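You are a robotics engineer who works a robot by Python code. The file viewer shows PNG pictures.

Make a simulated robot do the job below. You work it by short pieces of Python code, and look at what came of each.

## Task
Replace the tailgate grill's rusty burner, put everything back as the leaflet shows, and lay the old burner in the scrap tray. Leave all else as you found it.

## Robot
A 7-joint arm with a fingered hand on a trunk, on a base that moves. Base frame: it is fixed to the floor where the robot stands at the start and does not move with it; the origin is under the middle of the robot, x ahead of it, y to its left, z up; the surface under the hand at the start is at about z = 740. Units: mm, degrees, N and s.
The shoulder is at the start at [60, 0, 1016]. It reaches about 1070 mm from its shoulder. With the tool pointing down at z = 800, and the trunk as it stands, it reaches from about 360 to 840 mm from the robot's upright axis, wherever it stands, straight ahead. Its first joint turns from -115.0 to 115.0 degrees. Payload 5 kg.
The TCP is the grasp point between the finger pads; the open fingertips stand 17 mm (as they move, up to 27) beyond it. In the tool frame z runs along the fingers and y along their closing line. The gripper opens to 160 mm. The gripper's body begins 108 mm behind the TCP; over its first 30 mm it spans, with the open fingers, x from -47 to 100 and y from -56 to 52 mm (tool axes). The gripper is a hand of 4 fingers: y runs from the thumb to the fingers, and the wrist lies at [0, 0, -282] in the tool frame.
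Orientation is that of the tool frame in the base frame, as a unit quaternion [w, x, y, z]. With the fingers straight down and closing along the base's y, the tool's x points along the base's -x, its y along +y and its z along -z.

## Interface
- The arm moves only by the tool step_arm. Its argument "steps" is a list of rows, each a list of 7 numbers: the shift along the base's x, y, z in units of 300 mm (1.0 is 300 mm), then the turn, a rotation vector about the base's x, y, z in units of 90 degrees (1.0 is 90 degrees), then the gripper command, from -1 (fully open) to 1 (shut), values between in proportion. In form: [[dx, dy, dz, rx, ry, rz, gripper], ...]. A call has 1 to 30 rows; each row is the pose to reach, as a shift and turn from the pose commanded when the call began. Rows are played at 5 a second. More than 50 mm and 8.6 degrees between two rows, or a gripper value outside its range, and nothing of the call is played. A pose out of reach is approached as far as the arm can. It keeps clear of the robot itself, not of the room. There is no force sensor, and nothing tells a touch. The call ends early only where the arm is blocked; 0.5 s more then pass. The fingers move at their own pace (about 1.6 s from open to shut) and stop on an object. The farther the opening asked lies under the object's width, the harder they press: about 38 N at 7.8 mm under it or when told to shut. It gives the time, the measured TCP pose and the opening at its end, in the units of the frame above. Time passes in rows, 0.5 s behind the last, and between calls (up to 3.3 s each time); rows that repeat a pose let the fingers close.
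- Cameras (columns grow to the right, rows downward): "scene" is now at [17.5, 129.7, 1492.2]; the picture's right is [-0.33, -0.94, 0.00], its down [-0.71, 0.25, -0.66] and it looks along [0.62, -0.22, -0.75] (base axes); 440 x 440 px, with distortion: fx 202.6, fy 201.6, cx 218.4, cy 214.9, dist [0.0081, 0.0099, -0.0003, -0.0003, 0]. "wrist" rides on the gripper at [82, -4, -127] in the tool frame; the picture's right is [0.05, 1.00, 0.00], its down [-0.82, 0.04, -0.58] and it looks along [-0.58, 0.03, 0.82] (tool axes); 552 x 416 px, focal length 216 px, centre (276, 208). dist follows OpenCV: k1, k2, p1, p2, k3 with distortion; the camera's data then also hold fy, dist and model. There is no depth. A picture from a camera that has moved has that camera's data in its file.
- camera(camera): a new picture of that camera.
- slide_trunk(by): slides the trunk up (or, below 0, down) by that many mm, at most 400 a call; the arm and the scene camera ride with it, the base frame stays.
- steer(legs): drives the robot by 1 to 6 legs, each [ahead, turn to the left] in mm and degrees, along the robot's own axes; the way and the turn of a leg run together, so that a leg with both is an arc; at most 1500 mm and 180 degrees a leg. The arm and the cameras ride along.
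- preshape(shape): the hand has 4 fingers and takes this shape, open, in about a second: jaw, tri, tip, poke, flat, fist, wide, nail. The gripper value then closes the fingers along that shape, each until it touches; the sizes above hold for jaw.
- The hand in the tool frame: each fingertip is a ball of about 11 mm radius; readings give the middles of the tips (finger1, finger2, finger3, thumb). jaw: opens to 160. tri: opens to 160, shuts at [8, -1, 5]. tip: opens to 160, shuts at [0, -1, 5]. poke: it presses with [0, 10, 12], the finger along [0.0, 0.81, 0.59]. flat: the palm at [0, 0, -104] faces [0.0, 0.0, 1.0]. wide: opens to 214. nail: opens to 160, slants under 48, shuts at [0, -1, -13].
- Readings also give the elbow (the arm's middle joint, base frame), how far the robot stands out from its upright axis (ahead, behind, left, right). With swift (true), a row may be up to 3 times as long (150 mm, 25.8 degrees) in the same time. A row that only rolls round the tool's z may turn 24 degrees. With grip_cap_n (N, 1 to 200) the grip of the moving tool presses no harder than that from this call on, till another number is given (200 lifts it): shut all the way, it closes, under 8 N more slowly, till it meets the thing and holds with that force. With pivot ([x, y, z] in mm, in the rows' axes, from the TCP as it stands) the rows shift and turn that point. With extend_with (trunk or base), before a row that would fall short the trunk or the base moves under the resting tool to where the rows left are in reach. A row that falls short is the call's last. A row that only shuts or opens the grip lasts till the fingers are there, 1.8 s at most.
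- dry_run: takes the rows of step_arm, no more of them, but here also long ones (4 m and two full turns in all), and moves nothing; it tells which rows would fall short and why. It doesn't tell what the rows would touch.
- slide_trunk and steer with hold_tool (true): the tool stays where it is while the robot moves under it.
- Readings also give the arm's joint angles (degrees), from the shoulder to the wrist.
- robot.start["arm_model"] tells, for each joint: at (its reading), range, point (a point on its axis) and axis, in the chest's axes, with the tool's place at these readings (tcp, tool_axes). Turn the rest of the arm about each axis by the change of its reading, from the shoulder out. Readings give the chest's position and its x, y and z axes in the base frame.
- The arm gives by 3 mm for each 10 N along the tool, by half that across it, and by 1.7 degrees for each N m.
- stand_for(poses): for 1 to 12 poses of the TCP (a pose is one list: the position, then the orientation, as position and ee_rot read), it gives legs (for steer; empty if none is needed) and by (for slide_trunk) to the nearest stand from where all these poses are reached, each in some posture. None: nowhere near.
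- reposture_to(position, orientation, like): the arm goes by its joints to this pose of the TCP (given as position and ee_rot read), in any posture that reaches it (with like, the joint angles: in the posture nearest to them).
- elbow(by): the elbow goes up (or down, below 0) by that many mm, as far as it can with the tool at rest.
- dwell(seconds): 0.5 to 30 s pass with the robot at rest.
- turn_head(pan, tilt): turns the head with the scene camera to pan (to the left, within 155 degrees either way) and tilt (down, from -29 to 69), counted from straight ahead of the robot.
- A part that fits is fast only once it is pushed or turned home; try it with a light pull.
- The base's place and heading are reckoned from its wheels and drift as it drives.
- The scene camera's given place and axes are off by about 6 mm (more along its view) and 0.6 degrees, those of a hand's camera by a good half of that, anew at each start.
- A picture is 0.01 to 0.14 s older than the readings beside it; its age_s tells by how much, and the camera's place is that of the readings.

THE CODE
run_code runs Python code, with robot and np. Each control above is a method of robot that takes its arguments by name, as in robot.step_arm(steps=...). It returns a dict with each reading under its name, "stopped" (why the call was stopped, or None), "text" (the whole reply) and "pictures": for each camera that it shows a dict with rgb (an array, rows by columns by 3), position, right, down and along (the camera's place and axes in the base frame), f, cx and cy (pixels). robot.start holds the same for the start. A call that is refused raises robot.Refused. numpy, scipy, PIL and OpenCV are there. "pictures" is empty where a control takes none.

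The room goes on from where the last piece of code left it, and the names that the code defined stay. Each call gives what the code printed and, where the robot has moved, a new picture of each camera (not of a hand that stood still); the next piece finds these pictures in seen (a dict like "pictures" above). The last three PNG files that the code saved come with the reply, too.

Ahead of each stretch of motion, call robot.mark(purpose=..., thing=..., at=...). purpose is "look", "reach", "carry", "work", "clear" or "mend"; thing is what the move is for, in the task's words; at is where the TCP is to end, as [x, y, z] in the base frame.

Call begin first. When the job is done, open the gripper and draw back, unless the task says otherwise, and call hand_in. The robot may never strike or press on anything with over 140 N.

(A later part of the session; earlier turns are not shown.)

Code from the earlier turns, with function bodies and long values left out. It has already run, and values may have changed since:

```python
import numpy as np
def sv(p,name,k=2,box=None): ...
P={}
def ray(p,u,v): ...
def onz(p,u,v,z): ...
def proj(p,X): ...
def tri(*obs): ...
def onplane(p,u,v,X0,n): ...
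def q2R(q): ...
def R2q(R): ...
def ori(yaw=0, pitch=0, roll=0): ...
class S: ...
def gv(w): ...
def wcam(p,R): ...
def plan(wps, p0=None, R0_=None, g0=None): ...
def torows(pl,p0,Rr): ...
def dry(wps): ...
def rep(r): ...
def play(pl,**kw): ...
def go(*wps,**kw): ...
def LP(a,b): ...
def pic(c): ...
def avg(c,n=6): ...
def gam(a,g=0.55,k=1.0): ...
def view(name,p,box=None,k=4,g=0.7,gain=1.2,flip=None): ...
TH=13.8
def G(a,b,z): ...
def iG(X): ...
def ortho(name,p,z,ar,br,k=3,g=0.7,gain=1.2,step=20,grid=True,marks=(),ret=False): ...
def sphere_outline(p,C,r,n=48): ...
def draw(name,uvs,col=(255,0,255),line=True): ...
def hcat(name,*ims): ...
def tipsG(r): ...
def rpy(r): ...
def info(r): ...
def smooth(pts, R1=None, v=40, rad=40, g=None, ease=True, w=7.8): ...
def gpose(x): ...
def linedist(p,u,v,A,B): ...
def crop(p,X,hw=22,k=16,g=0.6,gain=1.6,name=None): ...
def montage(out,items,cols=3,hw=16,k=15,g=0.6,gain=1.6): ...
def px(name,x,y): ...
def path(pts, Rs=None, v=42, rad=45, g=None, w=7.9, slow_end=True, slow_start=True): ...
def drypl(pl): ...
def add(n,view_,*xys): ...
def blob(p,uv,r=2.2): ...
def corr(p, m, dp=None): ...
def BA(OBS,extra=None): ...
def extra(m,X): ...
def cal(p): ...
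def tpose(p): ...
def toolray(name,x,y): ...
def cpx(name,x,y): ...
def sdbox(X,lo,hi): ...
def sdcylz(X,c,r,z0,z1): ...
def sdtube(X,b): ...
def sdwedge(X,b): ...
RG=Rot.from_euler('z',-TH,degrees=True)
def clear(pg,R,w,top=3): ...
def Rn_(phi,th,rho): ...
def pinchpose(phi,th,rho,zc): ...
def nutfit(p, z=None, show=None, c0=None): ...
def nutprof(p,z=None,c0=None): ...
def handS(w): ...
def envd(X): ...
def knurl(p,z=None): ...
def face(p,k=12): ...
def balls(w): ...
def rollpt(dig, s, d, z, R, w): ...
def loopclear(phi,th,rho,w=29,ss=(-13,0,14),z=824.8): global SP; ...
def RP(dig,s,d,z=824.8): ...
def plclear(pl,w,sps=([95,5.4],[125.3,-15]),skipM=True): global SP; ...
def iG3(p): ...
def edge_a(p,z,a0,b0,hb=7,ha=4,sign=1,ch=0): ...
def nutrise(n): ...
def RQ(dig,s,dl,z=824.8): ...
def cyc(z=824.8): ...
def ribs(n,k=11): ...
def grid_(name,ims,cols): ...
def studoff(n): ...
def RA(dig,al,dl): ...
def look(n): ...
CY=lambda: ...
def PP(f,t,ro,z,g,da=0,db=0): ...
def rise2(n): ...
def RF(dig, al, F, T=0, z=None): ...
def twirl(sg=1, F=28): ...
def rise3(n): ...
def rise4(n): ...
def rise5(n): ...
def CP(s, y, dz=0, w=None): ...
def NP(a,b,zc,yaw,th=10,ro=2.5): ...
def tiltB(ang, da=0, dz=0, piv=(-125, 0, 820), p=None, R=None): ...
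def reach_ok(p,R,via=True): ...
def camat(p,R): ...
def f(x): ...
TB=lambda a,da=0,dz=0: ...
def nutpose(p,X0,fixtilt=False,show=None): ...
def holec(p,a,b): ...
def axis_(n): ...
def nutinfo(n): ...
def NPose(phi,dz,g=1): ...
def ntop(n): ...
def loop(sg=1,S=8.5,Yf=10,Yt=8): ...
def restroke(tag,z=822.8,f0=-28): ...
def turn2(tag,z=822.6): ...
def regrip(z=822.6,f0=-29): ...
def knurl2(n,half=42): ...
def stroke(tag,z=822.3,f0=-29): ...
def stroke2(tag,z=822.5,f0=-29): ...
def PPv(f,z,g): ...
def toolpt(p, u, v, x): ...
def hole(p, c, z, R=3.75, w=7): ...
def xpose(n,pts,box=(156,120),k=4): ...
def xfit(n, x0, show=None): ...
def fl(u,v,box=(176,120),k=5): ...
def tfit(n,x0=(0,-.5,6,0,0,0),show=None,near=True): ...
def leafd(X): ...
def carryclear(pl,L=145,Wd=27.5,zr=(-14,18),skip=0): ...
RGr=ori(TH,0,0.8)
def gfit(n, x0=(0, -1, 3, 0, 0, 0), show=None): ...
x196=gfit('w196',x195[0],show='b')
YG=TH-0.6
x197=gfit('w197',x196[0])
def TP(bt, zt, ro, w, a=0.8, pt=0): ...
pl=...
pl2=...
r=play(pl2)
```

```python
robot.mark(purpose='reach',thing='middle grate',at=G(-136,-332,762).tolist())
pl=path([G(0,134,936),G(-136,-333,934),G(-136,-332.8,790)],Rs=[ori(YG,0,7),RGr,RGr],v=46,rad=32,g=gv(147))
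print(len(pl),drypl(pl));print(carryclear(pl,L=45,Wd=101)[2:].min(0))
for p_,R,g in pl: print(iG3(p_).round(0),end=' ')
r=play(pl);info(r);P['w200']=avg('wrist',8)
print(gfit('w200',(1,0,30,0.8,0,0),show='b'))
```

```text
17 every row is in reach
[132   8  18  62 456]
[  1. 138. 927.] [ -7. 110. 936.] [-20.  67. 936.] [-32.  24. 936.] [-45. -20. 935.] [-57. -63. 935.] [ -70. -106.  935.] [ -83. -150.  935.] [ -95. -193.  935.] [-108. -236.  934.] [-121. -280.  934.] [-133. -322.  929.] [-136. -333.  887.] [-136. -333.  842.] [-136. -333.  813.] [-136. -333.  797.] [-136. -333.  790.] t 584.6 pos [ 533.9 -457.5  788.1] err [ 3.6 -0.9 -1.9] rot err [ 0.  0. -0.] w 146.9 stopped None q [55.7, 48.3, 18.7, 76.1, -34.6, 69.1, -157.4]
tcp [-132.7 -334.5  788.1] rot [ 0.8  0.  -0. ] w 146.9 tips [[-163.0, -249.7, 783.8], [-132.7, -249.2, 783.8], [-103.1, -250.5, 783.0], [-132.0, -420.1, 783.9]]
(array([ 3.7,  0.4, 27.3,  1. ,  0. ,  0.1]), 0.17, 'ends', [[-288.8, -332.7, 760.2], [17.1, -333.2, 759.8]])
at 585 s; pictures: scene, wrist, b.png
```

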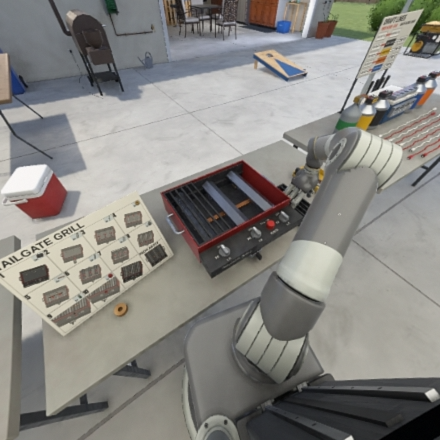

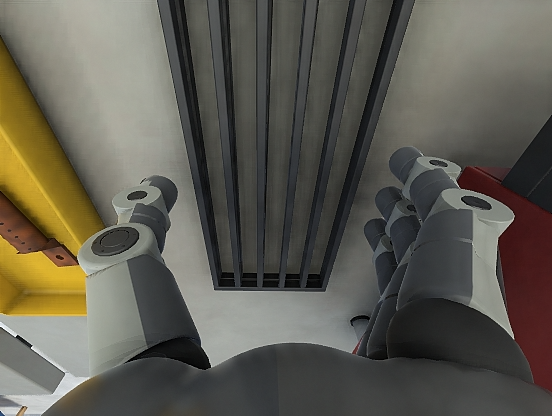

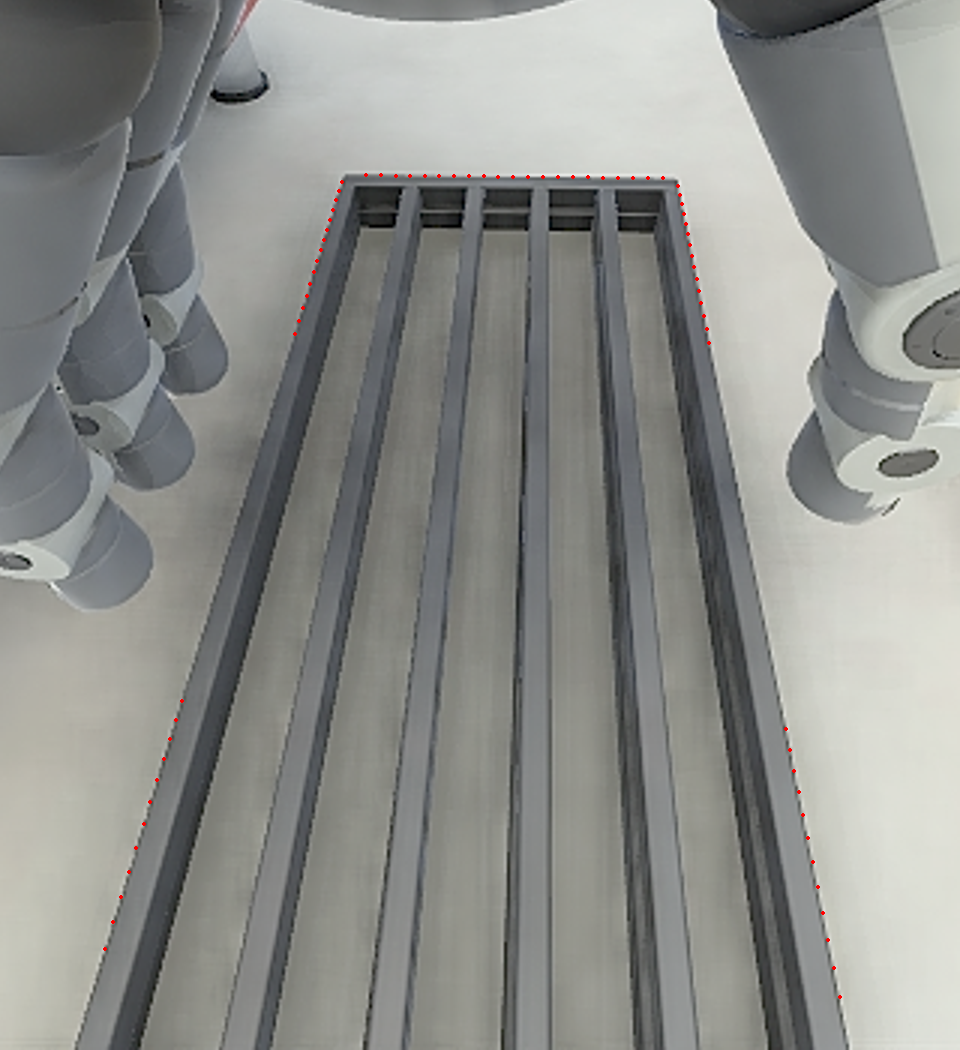

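```python
tg=G(-137,-332,762.2)
pl=[(G(-137,-332,z),RGr,gv(146)) for z in (780,770,764.5,762.2,762.2)]+[(tg,RGr,1.)]*4
r=play(pl);info(r)
robot.mark(purpose='carry',thing='middle grate',at=G(0,-26,898).tolist())
r=play([(tg+[0,0,dz],RGr,1.) for dz in (3,9,18,30)]);info(r);P['w201']=avg('wrist',8)
x201=gfit('w201',(2,-1,1,.8,0,0),show='b');print(x201)
print(gfit('w26',(2,-1,1,.8,0,0)))
```

```text
t 587.0 pos [ 531.  -455.4  762.8] err [1.9 0.7 0.6] rot err [ 0.1 -0.1 -0. ] w 131.2 stopped None q [55.8, 50.0, 18.5, 77.2, -34.3, 65.8, -155.9]
tcp [-135.  -331.8  762.8] rot [ 0.9 -0.1 -0. ] w 131.2 tips [[-165.2, -256.2, 757.4], [-134.9, -256.6, 757.8], [-105.2, -256.4, 756.8], [-134.8, -411.6, 757.2]]
t 588.4 pos [ 529.7 -456.8  791. ] err [ 0.6 -0.7 -1.2] rot err [ 0.1 -0.1 -0. ] w 130.9 stopped None q [56.0, 47.8, 18.7, 76.5, -34.5, 69.2, -157.6]
tcp [-136.6 -332.8  791. ] rot [ 0.9 -0.1 -0. ] w 130.9 tips [[-166.8, -257.2, 785.6], [-136.5, -257.6, 786.0], [-106.8, -257.4, 785.0], [-136.3, -412.6, 785.4]]
(array([ 2. , -0.8,  2. ,  1. ,  0. ,  0.2]), 0.15, 'ends', [[-291.3, -334.6, 788.6], [14.7, -335.6, 788.3]])
(array([ 1. , -0.5,  0.1,  0.2,  0.8, -0.5]), 0.43, 'ends', [[-289.2, -334.9, 763.4], [16.8, -333.2, 758.4]])
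at 588 s; pictures: scene, wrist, b.png
```

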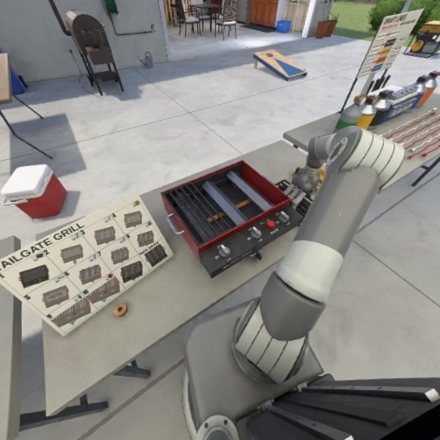

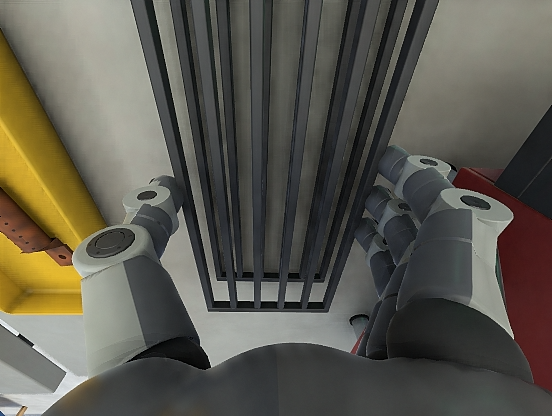

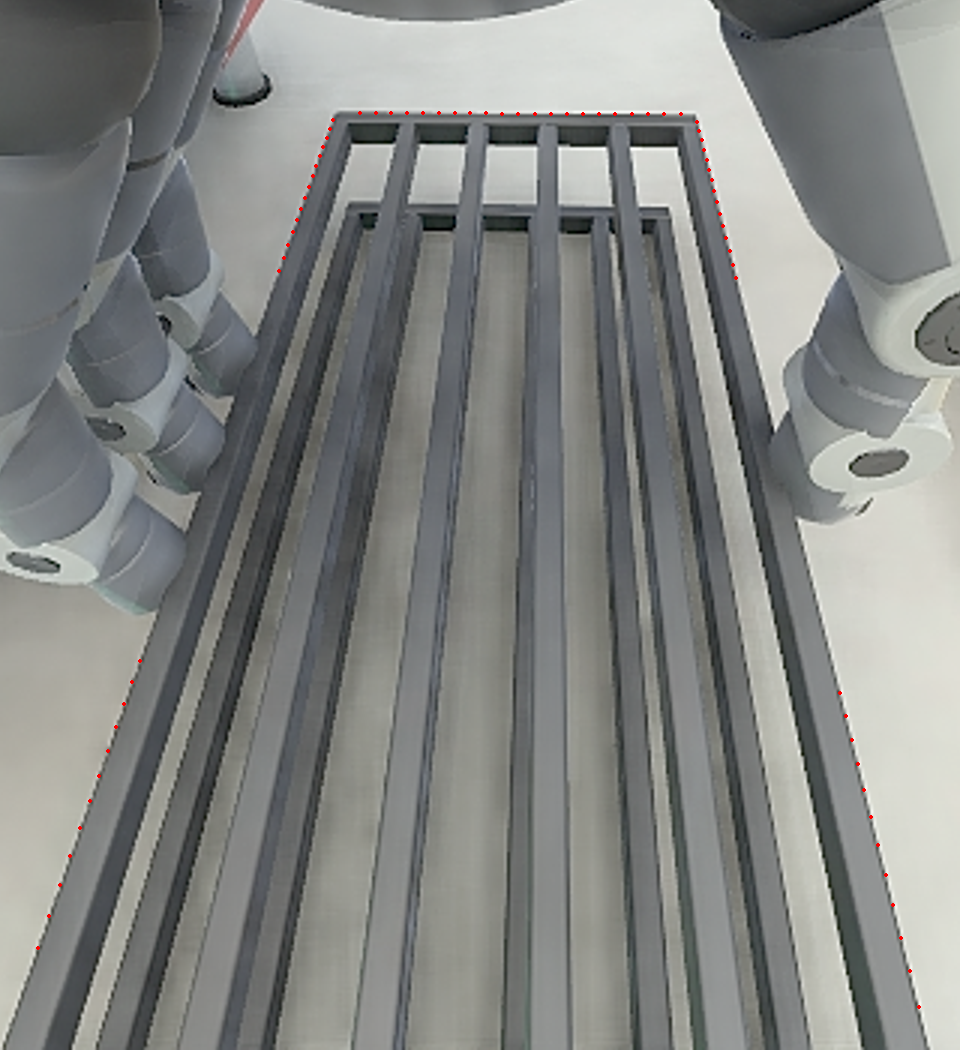

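```python
RE=ori(YG+0.15,-1.5,1.0)
pl=path([G(-137,-332,941),G(-0.6,-24,943),G(-0.6,-24,920)],Rs=[RGr,RE,RE],v=44,rad=30)
print(len(pl),drypl(pl));cc=carryclear(pl,L=154,Wd=68,zr=(0,13));print(cc[:-3].min(0))
assert cc[:-3,1].min()>12
r=play(pl);info(r);da=iG(r['position'])[0]+0.6
ca=-0.4-np.clip(da,-2,2)*0.4
r=play([(G(ca,-24,z),RE,1.) for z in (916,912,908,904)]);info(r);P['w202']=avg('wrist',8)
print(gfit('w202',x201[0],show='b'))
```

```text
15 every row is in reach
[275  26  38 201 435]
t 592.3 pos [ 589.3 -126.6  919.7] err [ 1.2 -2.1 -0.3] rot err [ 0.1 -0.1 -0. ] w 130.8 stopped None q [33.4, 24.9, 25.5, 95.8, -32.3, 75.0, -129.0]
tcp [  0.  -26.4 919.7] rot [ 1.1  1.4 -0.5] w 130.8 tips [[-29.7, 49.5, 915.4], [0.6, 48.8, 914.9], [30.3, 48.8, 913.1], [-0.5, -106.2, 913.9]]
t 593.4 pos [ 589.3 -125.3  905. ] err [ 1.2 -0.8  1. ] rot err [ 0.1 -0.1 -0. ] w 130.8 stopped None q [33.2, 25.7, 25.3, 96.9, -32.0, 72.7, -127.7]
tcp [  0.3 -25.1 905. ] rot [ 1.1  1.4 -0.5] w 130.8 tips [[-29.4, 50.7, 900.7], [0.9, 50.1, 900.2], [30.6, 50.1, 898.4], [-0.2, -104.9, 899.2]]
(array([-9.3, -1.6, -0.6,  1. ,  1.1, -0.1]), 0.59, 'ends', [[-144.4, -26.6, 912.0], [161.2, -28.4, 897.7]])
at 593 s; pictures: scene, wrist, b.png
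```

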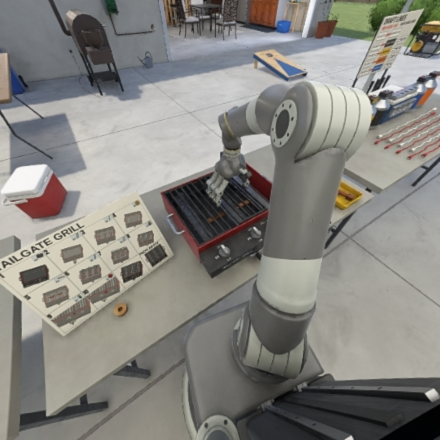

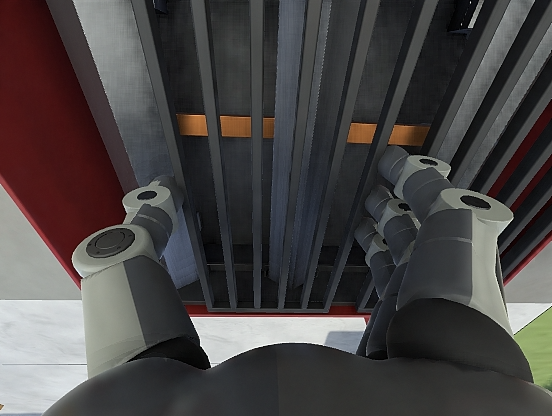

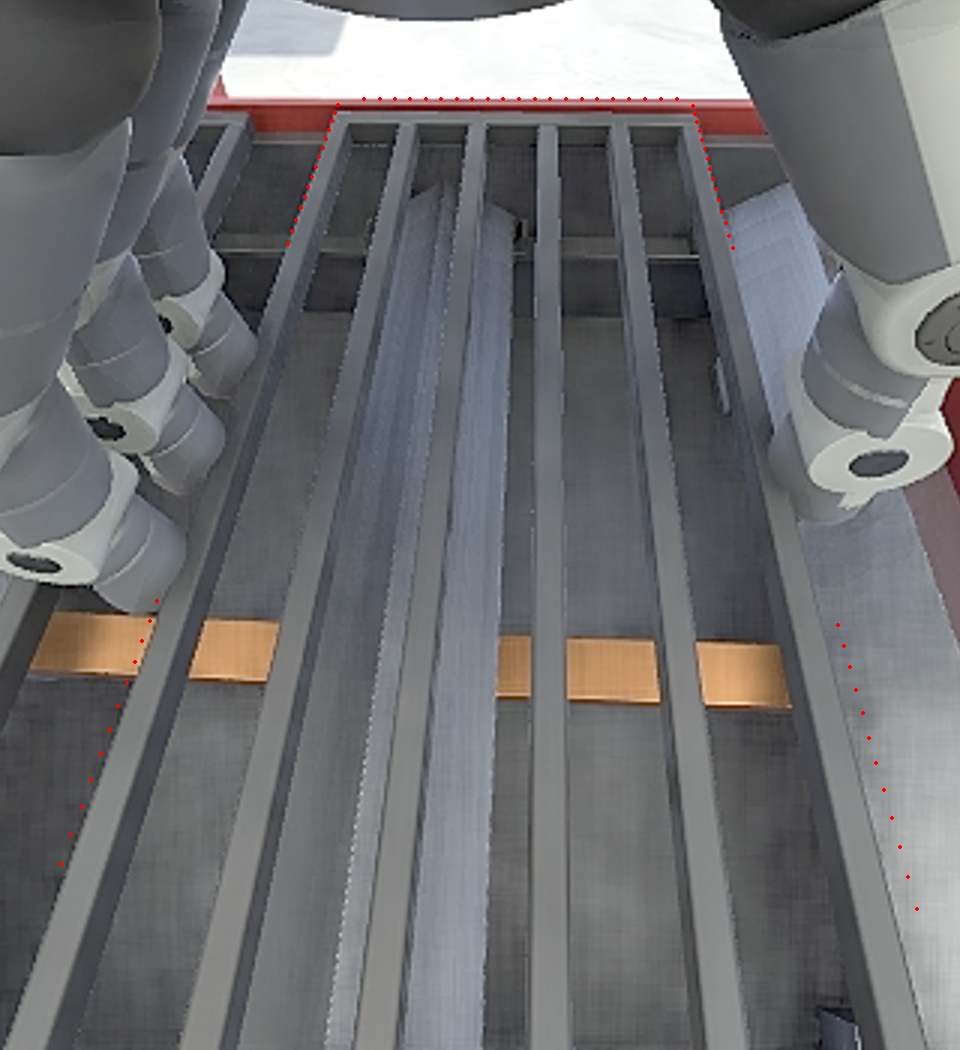

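```python
Rf=ori(YG+0.15,0,1.0)
pl=[(G(ca,-24,901),ori(YG+0.15,-0.6,1.0),1.),(G(ca,-24,898.3),Rf,1.),(G(ca,-24,898.3),Rf,1.)]+[(G(ca,-24,898.3),Rf,gv(142))]*2
r=play(pl);info(r)
robot.mark(purpose='work',thing='middle grate',at=G(0,5,911).tolist())
pl2=[TP(b_,892.5,ro,142,a=-0.6) for b_,ro in ((-108,4),(-106.5,8),(-103,10),(-96,10),(-88,10),(-81,10),(-77.5,10),(-76.5,10))]
r=play(pl2);info(r);P['w203']=avg('wrist',8)
hcat('c',ortho(None,cal(P['w203']),897,(-100,175),(-110,130),k=4,step=10,g=.55))
```

```text
t 595.4 pos [ 587.2 -124.2  900. ] err [-0.9  0.3  1.7] rot err [ 0.3 -0.1 -0. ] w 142.2 stopped None q [34.1, 25.3, 25.7, 98.5, -30.3, 69.7, -127.3]
tcp [ -1.5 -23.5 900. ] rot [ 1.3 -0.2 -0.5] w 142.2 tips [[-30.5, 58.8, 895.4], [0.0, 56.7, 894.7], [29.4, 56.4, 895.1], [-2.4, -107.5, 894.6]]
t 597.4 pos [582.  -96.3 911.3] err [ 0.1 -0.7  0.3] rot err [-0.  -0.1  0.2] w 143.3 stopped None q [38.3, 26.4, 30.0, 96.6, -25.5, 75.6, -133.1]
tcp [  0.1   4.8 911.3] rot [ 9.9 -0.2 -0.4] w 143.3 tips [[-28.9, 86.9, 919.2], [0.9, 87.1, 918.6], [30.9, 84.6, 918.6], [-0.6, -77.1, 891.9]]
at 597 s; pictures: scene, wrist, c.png
```

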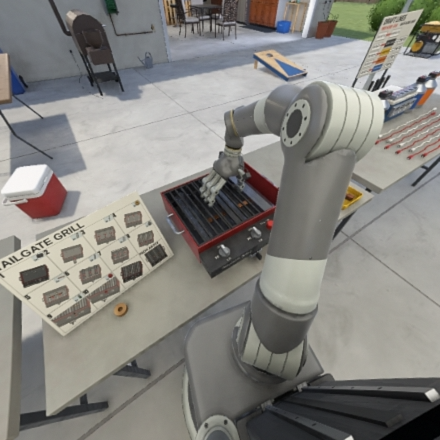

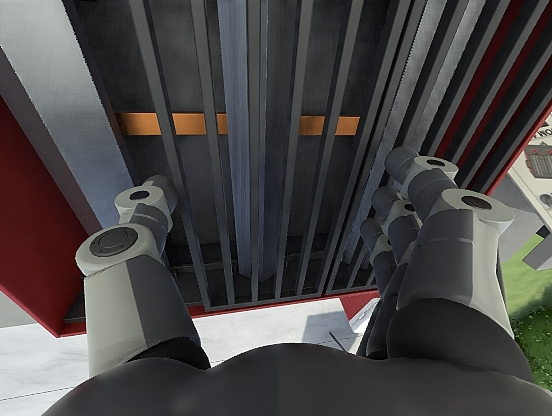

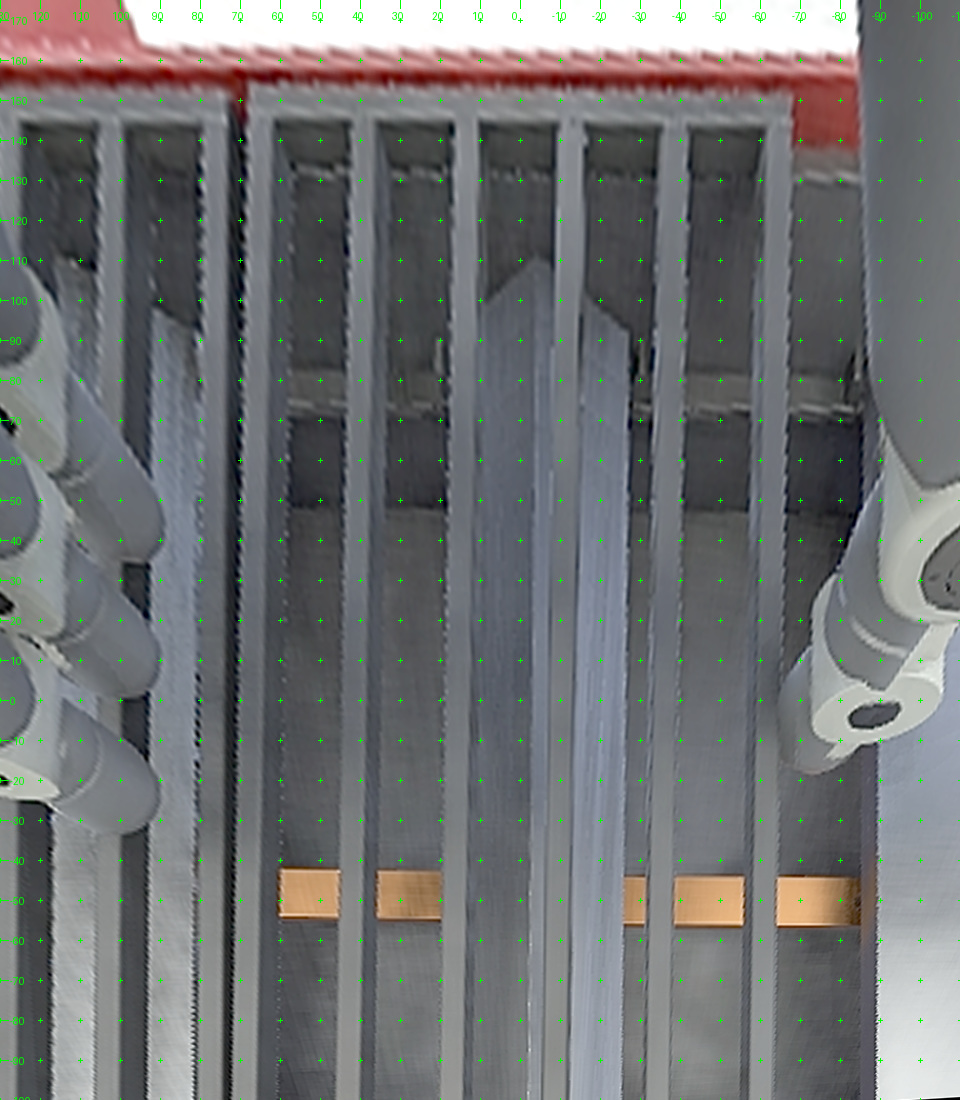

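```python
robot.mark(purpose='reach',thing='right grate',at=G(-137,-332,756).tolist())
pl=path([G(-1,-4,936),G(-137,-333,934),G(-137.5,-332.5,778)],Rs=[ori(YG,0,6),RGr,RGr],v=46,rad=32,g=gv(146))
print(len(pl),drypl(pl));print(carryclear(pl,L=45,Wd=101)[2:].min(0))
r=play(pl);info(r);P['w204']=avg('wrist',8)
print(gfit('w204',(1,0,28,0.8,0,0),show='b'))
```

```text
15 every row is in reach
[261  10  17 180 512]
t 600.8 pos [ 527.6 -454.3  777. ] err [-1.2  2.4 -1. ] rot err [ 0.1 -0.1 -0.1] w 146.0 stopped None q [55.6, 48.5, 17.9, 77.5, -33.5, 66.9, -157.0]
tcp [-138.1 -329.9  777. ] rot [ 0.9 -0.1 -0.1] w 146.0 tips [[-168.5, -245.9, 772.3], [-138.4, -245.8, 771.1], [-108.0, -246.1, 771.7], [-138.1, -414.8, 771.9]]
(array([ 2.9, -0.4, 26.1,  0.9,  0. ,  0.4]), 0.16, 'ends', [[-293.0, -330.0, 750.8], [12.9, -332.9, 751.0]])
at 601 s; pictures: scene, wrist, b.png
```

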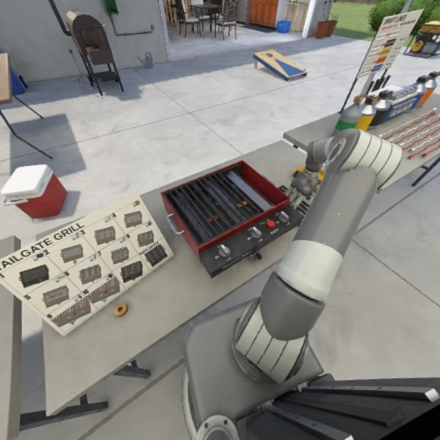

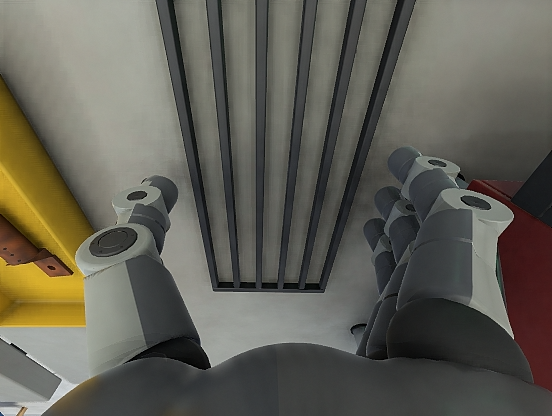

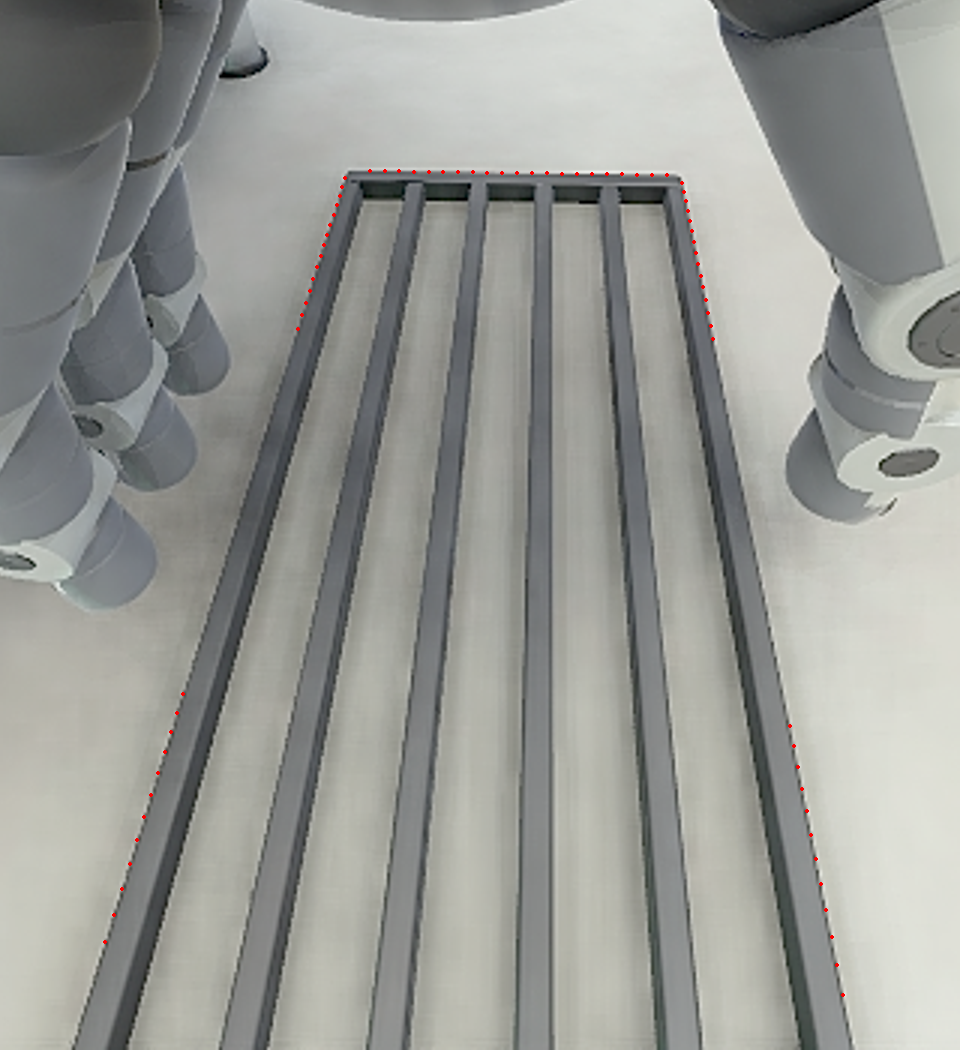

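```python
Rg=ori(TH-0.45,0,1.0);tg=G(-138,-332,752.5)
pl=[(G(-138,-332,z),Rg,gv(142)) for z in (768,761,757,754,752.5)]
r=play(pl);info(r)
```

```text
t 602.2 pos [ 527.1 -455.5  756.1] err [-1.1  0.8  3.6] rot err [-0.6 -0.1 -0.1] w 141.7 stopped None q [55.3, 50.0, 17.4, 78.2, -33.3, 64.0, -155.0]
tcp [-138.8 -330.9  756.1] rot [ 0.4  0.1 -0.6] w 141.7 tips [[-167.7, -248.6, 750.4], [-137.6, -249.0, 751.1], [-107.4, -249.7, 750.6], [-139.5, -415.9, 751.8]]
at 602 s; pictures: scene, wrist
```

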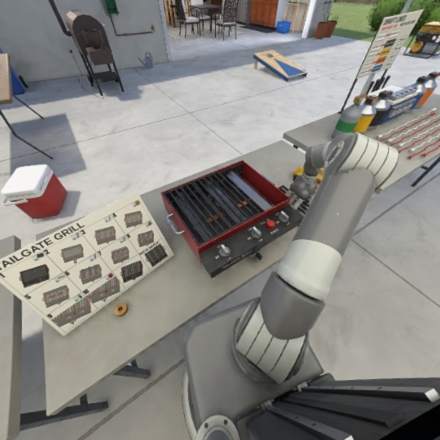

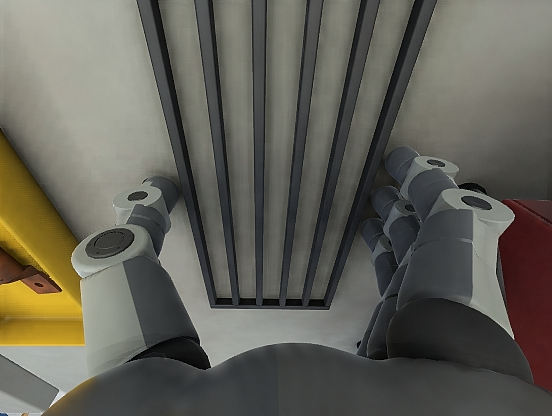

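```python
Rg=ori(TH-0.45,0,1.7)
r=play([(tg,Rg,gv(142))]+[(tg,Rg,1.)]*4);info(r)
robot.mark(purpose='carry',thing='right grate',at=G(0,-112,907).tolist())
Rg2=ori(TH-0.45,0,0.8)
r=play([(tg+[0,0,3],ori(TH-0.45,0,1.1),1.)]+[(tg+[0,0,dz],Rg2,1.) for dz in (6,10,16)]);info(r);P['w205']=avg('wrist',8)
x205=gfit('w205',(2,-1,6,.8,0,0),show='b');print(x205)
```

```text
t 603.7 pos [ 529.4 -457.7  757.2] err [ 1.2 -1.4  4.7] rot err [-1.3 -0.6 -0.1] w 133.5 stopped None q [55.4, 50.0, 17.4, 77.8, -33.3, 64.1, -155.2]
tcp [-137.1 -333.6  757.2] rot [ 0.3 -0.3 -0.6] w 133.5 tips [[-166.4, -257.5, 750.6], [-135.6, -257.7, 750.5], [-106.1, -258.2, 752.0], [-138.1, -412.2, 751.6]]
t 605.0 pos [ 529.4 -456.   769.3] err [1.2 0.3 0.8] rot err [-0.3 -0.1 -0.1] w 103.8 stopped None q [55.4, 49.0, 17.5, 78.0, -33.4, 65.4, -155.7]
tcp [-136.7 -332.   769.3] rot [ 0.5 -0.1 -0.6] w 103.8 tips [[-165.9, -274.3, 762.1], [-136.5, -275.0, 761.1], [-106.4, -274.4, 761.4], [-137.5, -378.8, 763.1]]
(array([-4.8, -1.1,  8.8,  2.9,  2.2,  0.9]), 0.61, 'ends', [[-285.9, -328.9, 765.9], [19.8, -336.4, 753.7]])
at 605 s; pictures: scene, wrist, b.png
```

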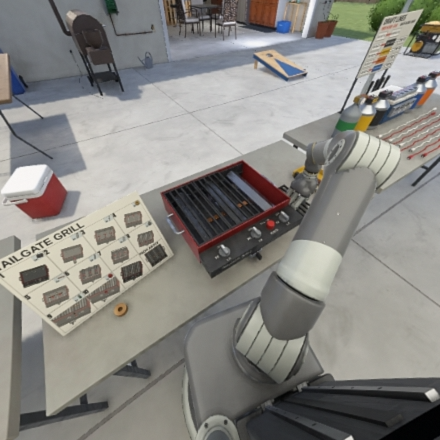

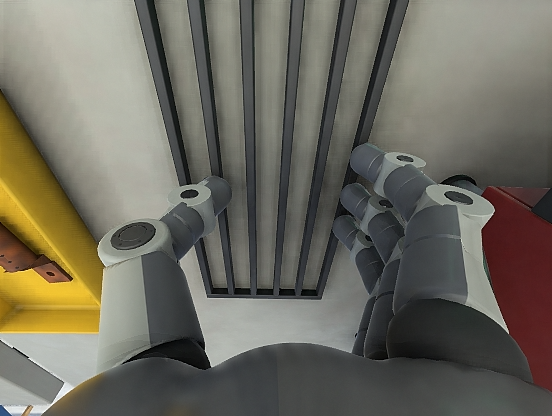

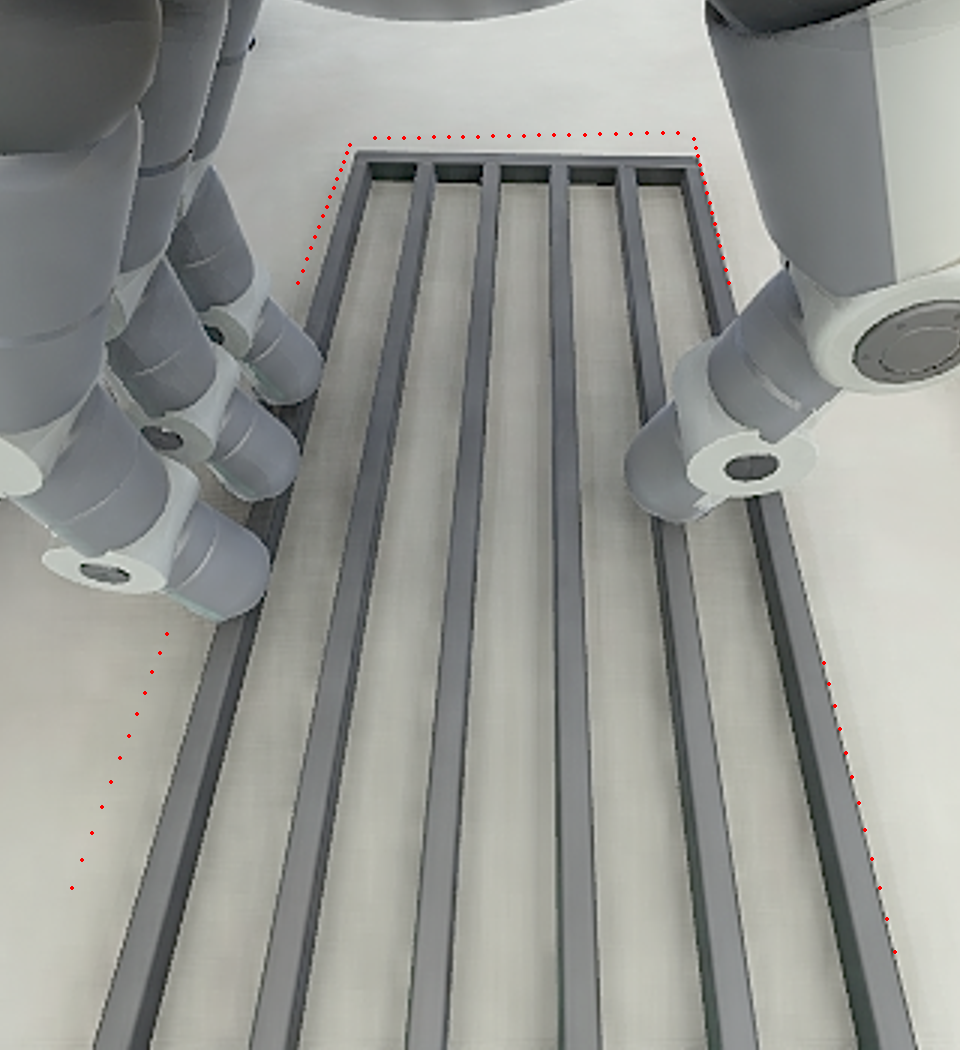

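```python
P['w206']=avg('wrist',8);P['s18']=avg('scene',8)
print(gfit('w206',(2,-5,19,.5,0,0)))
p=cal(P['w194'])
hcat('a',ortho(None,p,739.5,(-260,120),(-620,-150),k=2,step=20,g=.7))
for n in ('w186','w194','w204'):
    pass
hcat('b',ortho(None,cal(P['w186']),772,(-260,120),(-620,-400),k=2,step=20,g=.7),ortho(None,cal(P['w204']),772,(-260,120),(-620,-400),k=2,step=20,g=.7))
hcat('c',ortho(None,P['s16'],739.5,(-360,120),(-800,-150),k=1.6,step=40,g=.8))
```

```text
(array([ 2.7, -6.8, 17.9,  0.3, -0. , -0.1]), 0.16, 'ends', [[-293.6, -337.0, 750.9], [12.4, -339.2, 750.5]])
at 605 s; pictures: a.png, b.png, c.png
```

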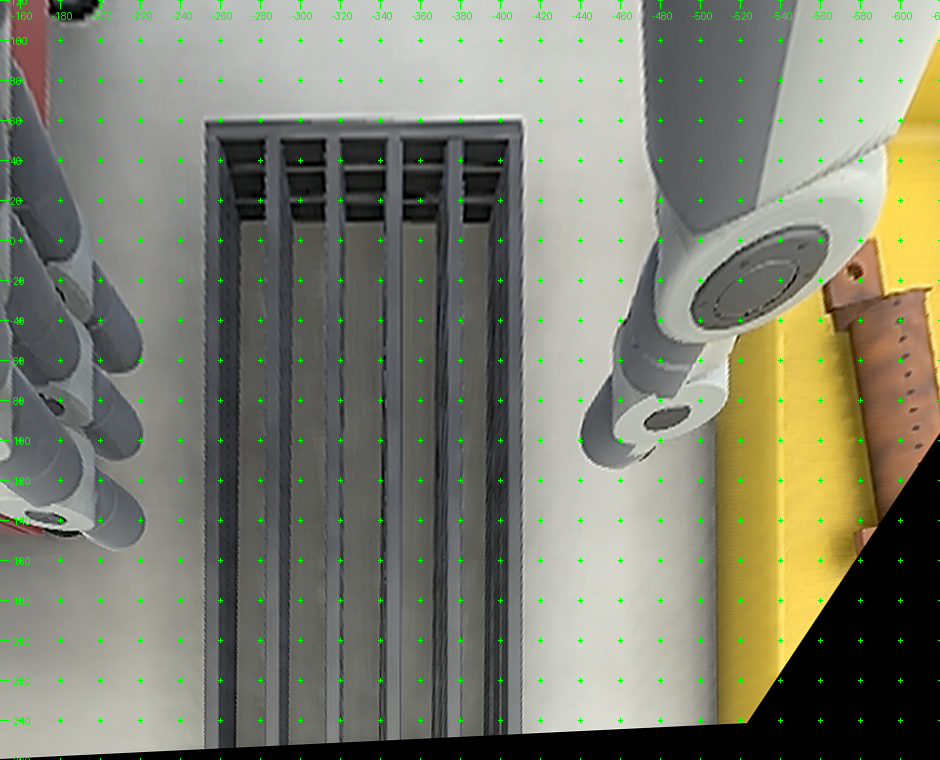

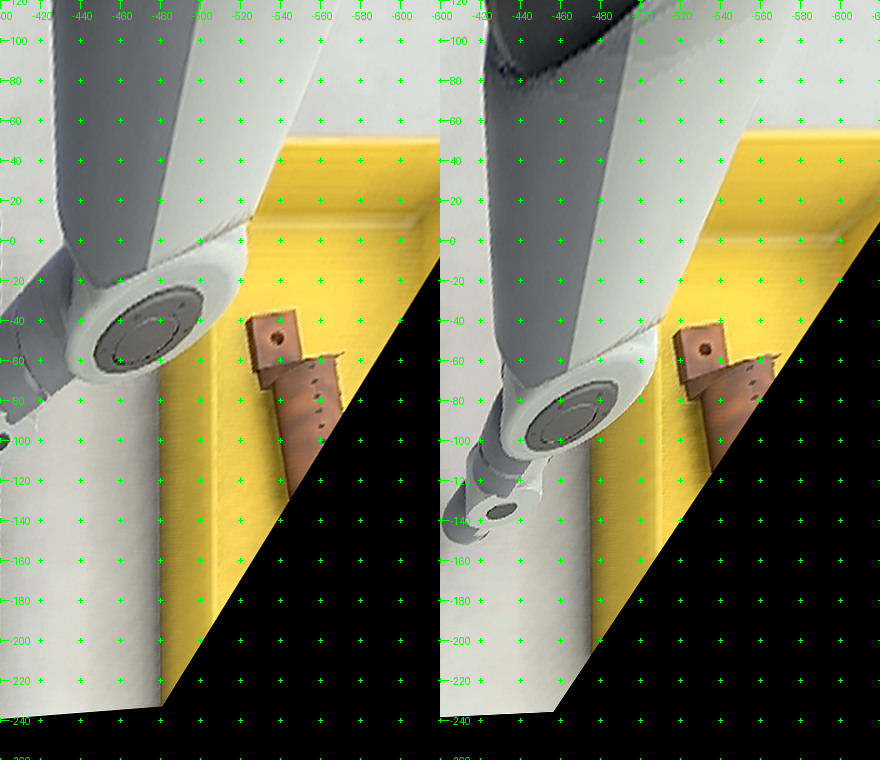

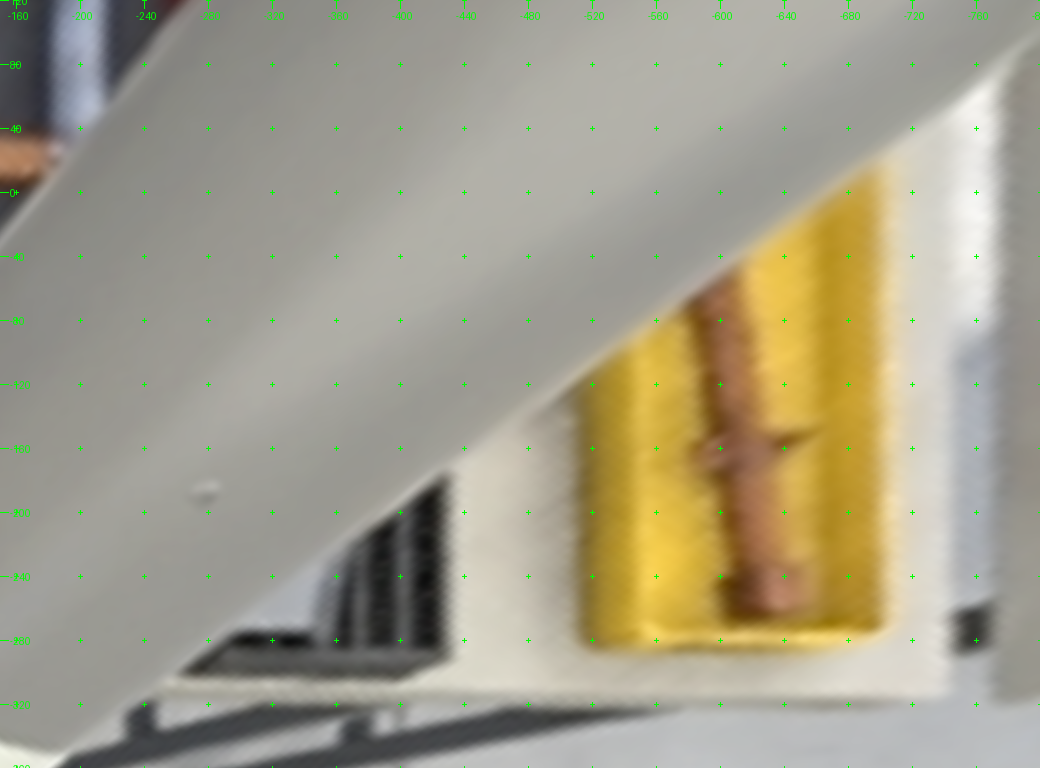

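```python
robot.mark(purpose='mend',thing='right grate',at=G(-138.6,-337,756).tolist())
Rg=ori(TH-0.4,0,0.8);tg=G(-139,-337.3,754.6)
pl=[(G(-138,-334,774),Rg,gv(146)),(G(-139,-337.3,776),Rg,gv(146)),(G(-139,-337.3,776),Rg,gv(146))]
r=play(pl);info(r)
P['w207']=avg('wrist',6);print(gfit('w207',(2,-1,26,.8,0,0),show='b'))
```

```text
t 606.2 pos [ 528.3 -461.2  775.7] err [-0.2  0.5 -0.3] rot err [ 0.1  0.  -0.2] w 146.4 stopped None q [55.7, 49.2, 17.6, 76.2, -33.6, 67.7, -157.3]
tcp [-139.  -336.8  775.7] rot [ 0.9  0.  -0.6] w 146.4 tips [[-167.9, -254.0, 770.0], [-137.9, -254.2, 770.2], [-107.4, -252.5, 771.1], [-140.2, -422.5, 770.2]]
(array([ 0.9, -3.1, 25. ,  1.3,  0.1, -0. ]), 0.14, 'ends', [[-292.3, -339.9, 751.6], [13.7, -342.2, 751.1]])
at 606 s; pictures: scene, wrist, b.png
```

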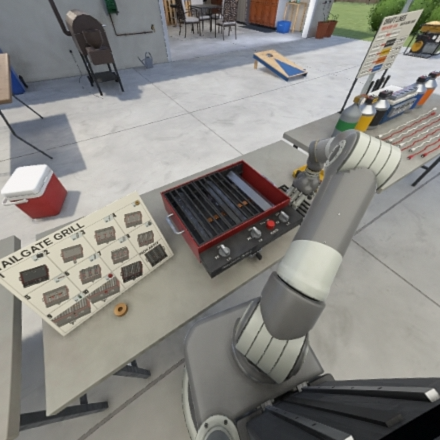

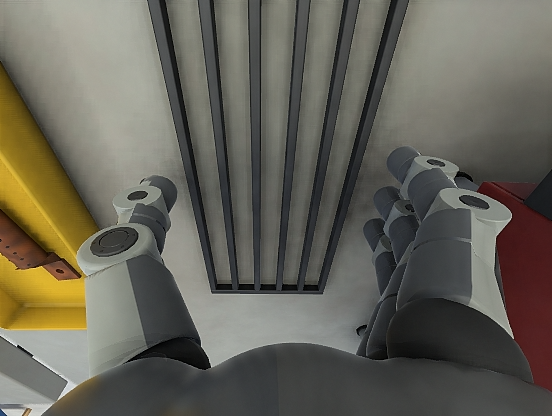

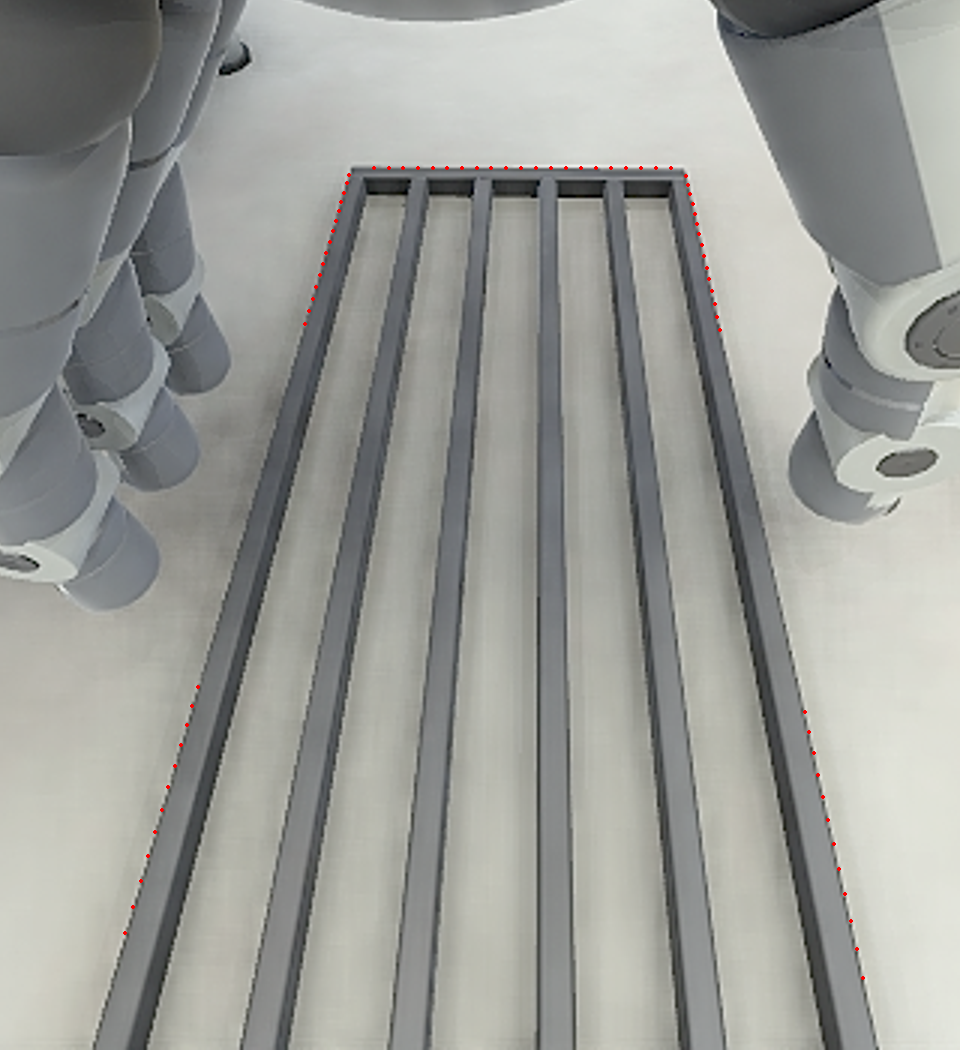

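```python
tg=G(-138,-339.4,754.6);gq=gv(130.5)
pl=[(G(-138,-339.4,z),Rg,gv(144)) for z in (767,760,756,754.6)]+[(tg,Rg,gq)]*3
r=play(pl,grip_cap_n=25);info(r)
robot.mark(purpose='mend',thing='right grate',at=G(-270,-345,755).tolist())
pl=path([G(-235,-342,754.6)],Rs=[ori(TH-24,0,0.8)],v=16,w=4)
print(len(pl),drypl(pl))
r=play(pl);info(r);P['w208']=avg('wrist',8)
print(gfit('w208',(2,-1,6,.8,0,0),show='b'))
hcat('a',ortho(None,cal(P['w208']),739.5,(-360,-60),(-540,-200),k=3,step=10,g=.7))
```

```text
t 608.5 pos [ 530.5 -464.   756.2] err [ 0.6 -0.5  1.6] rot err [-0.3 -0.1 -0.2] w 132.7 stopped None q [55.3, 50.8, 17.3, 76.2, -33.6, 65.3, -156.0]
tcp [-137.6 -340.   756.2] rot [ 0.5 -0.1 -0.6] w 132.7 tips [[-167.0, -264.9, 750.9], [-137.5, -263.8, 749.7], [-106.5, -265.7, 749.7], [-138.4, -420.2, 750.5]]
9 every row is in reach
t 610.8 pos [ 439.2 -488.4  756.8] err [2.8 0.8 2.2] rot err [-0.3 -0.   0.4] w 132.8 stopped None q [62.4, 45.0, 14.6, 86.8, -28.5, 58.6, -139.6]
tcp [-232.1 -341.9  756.8] rot [  0.4  -0.2 -23.6] w 132.8 tips [[-229.9, -261.3, 751.5], [-200.6, -270.6, 750.8], [-173.6, -283.2, 751.4], [-264.3, -416.8, 752.1]]
(array([-8.9, -0. ,  2.8,  2. ,  3. ,  0.3]), 0.83, 'ends', [[-362.7, -285.2, 760.3], [-83.4, -409.1, 744.8]])
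at 611 s; pictures: scene, wrist, b.png, a.png
```

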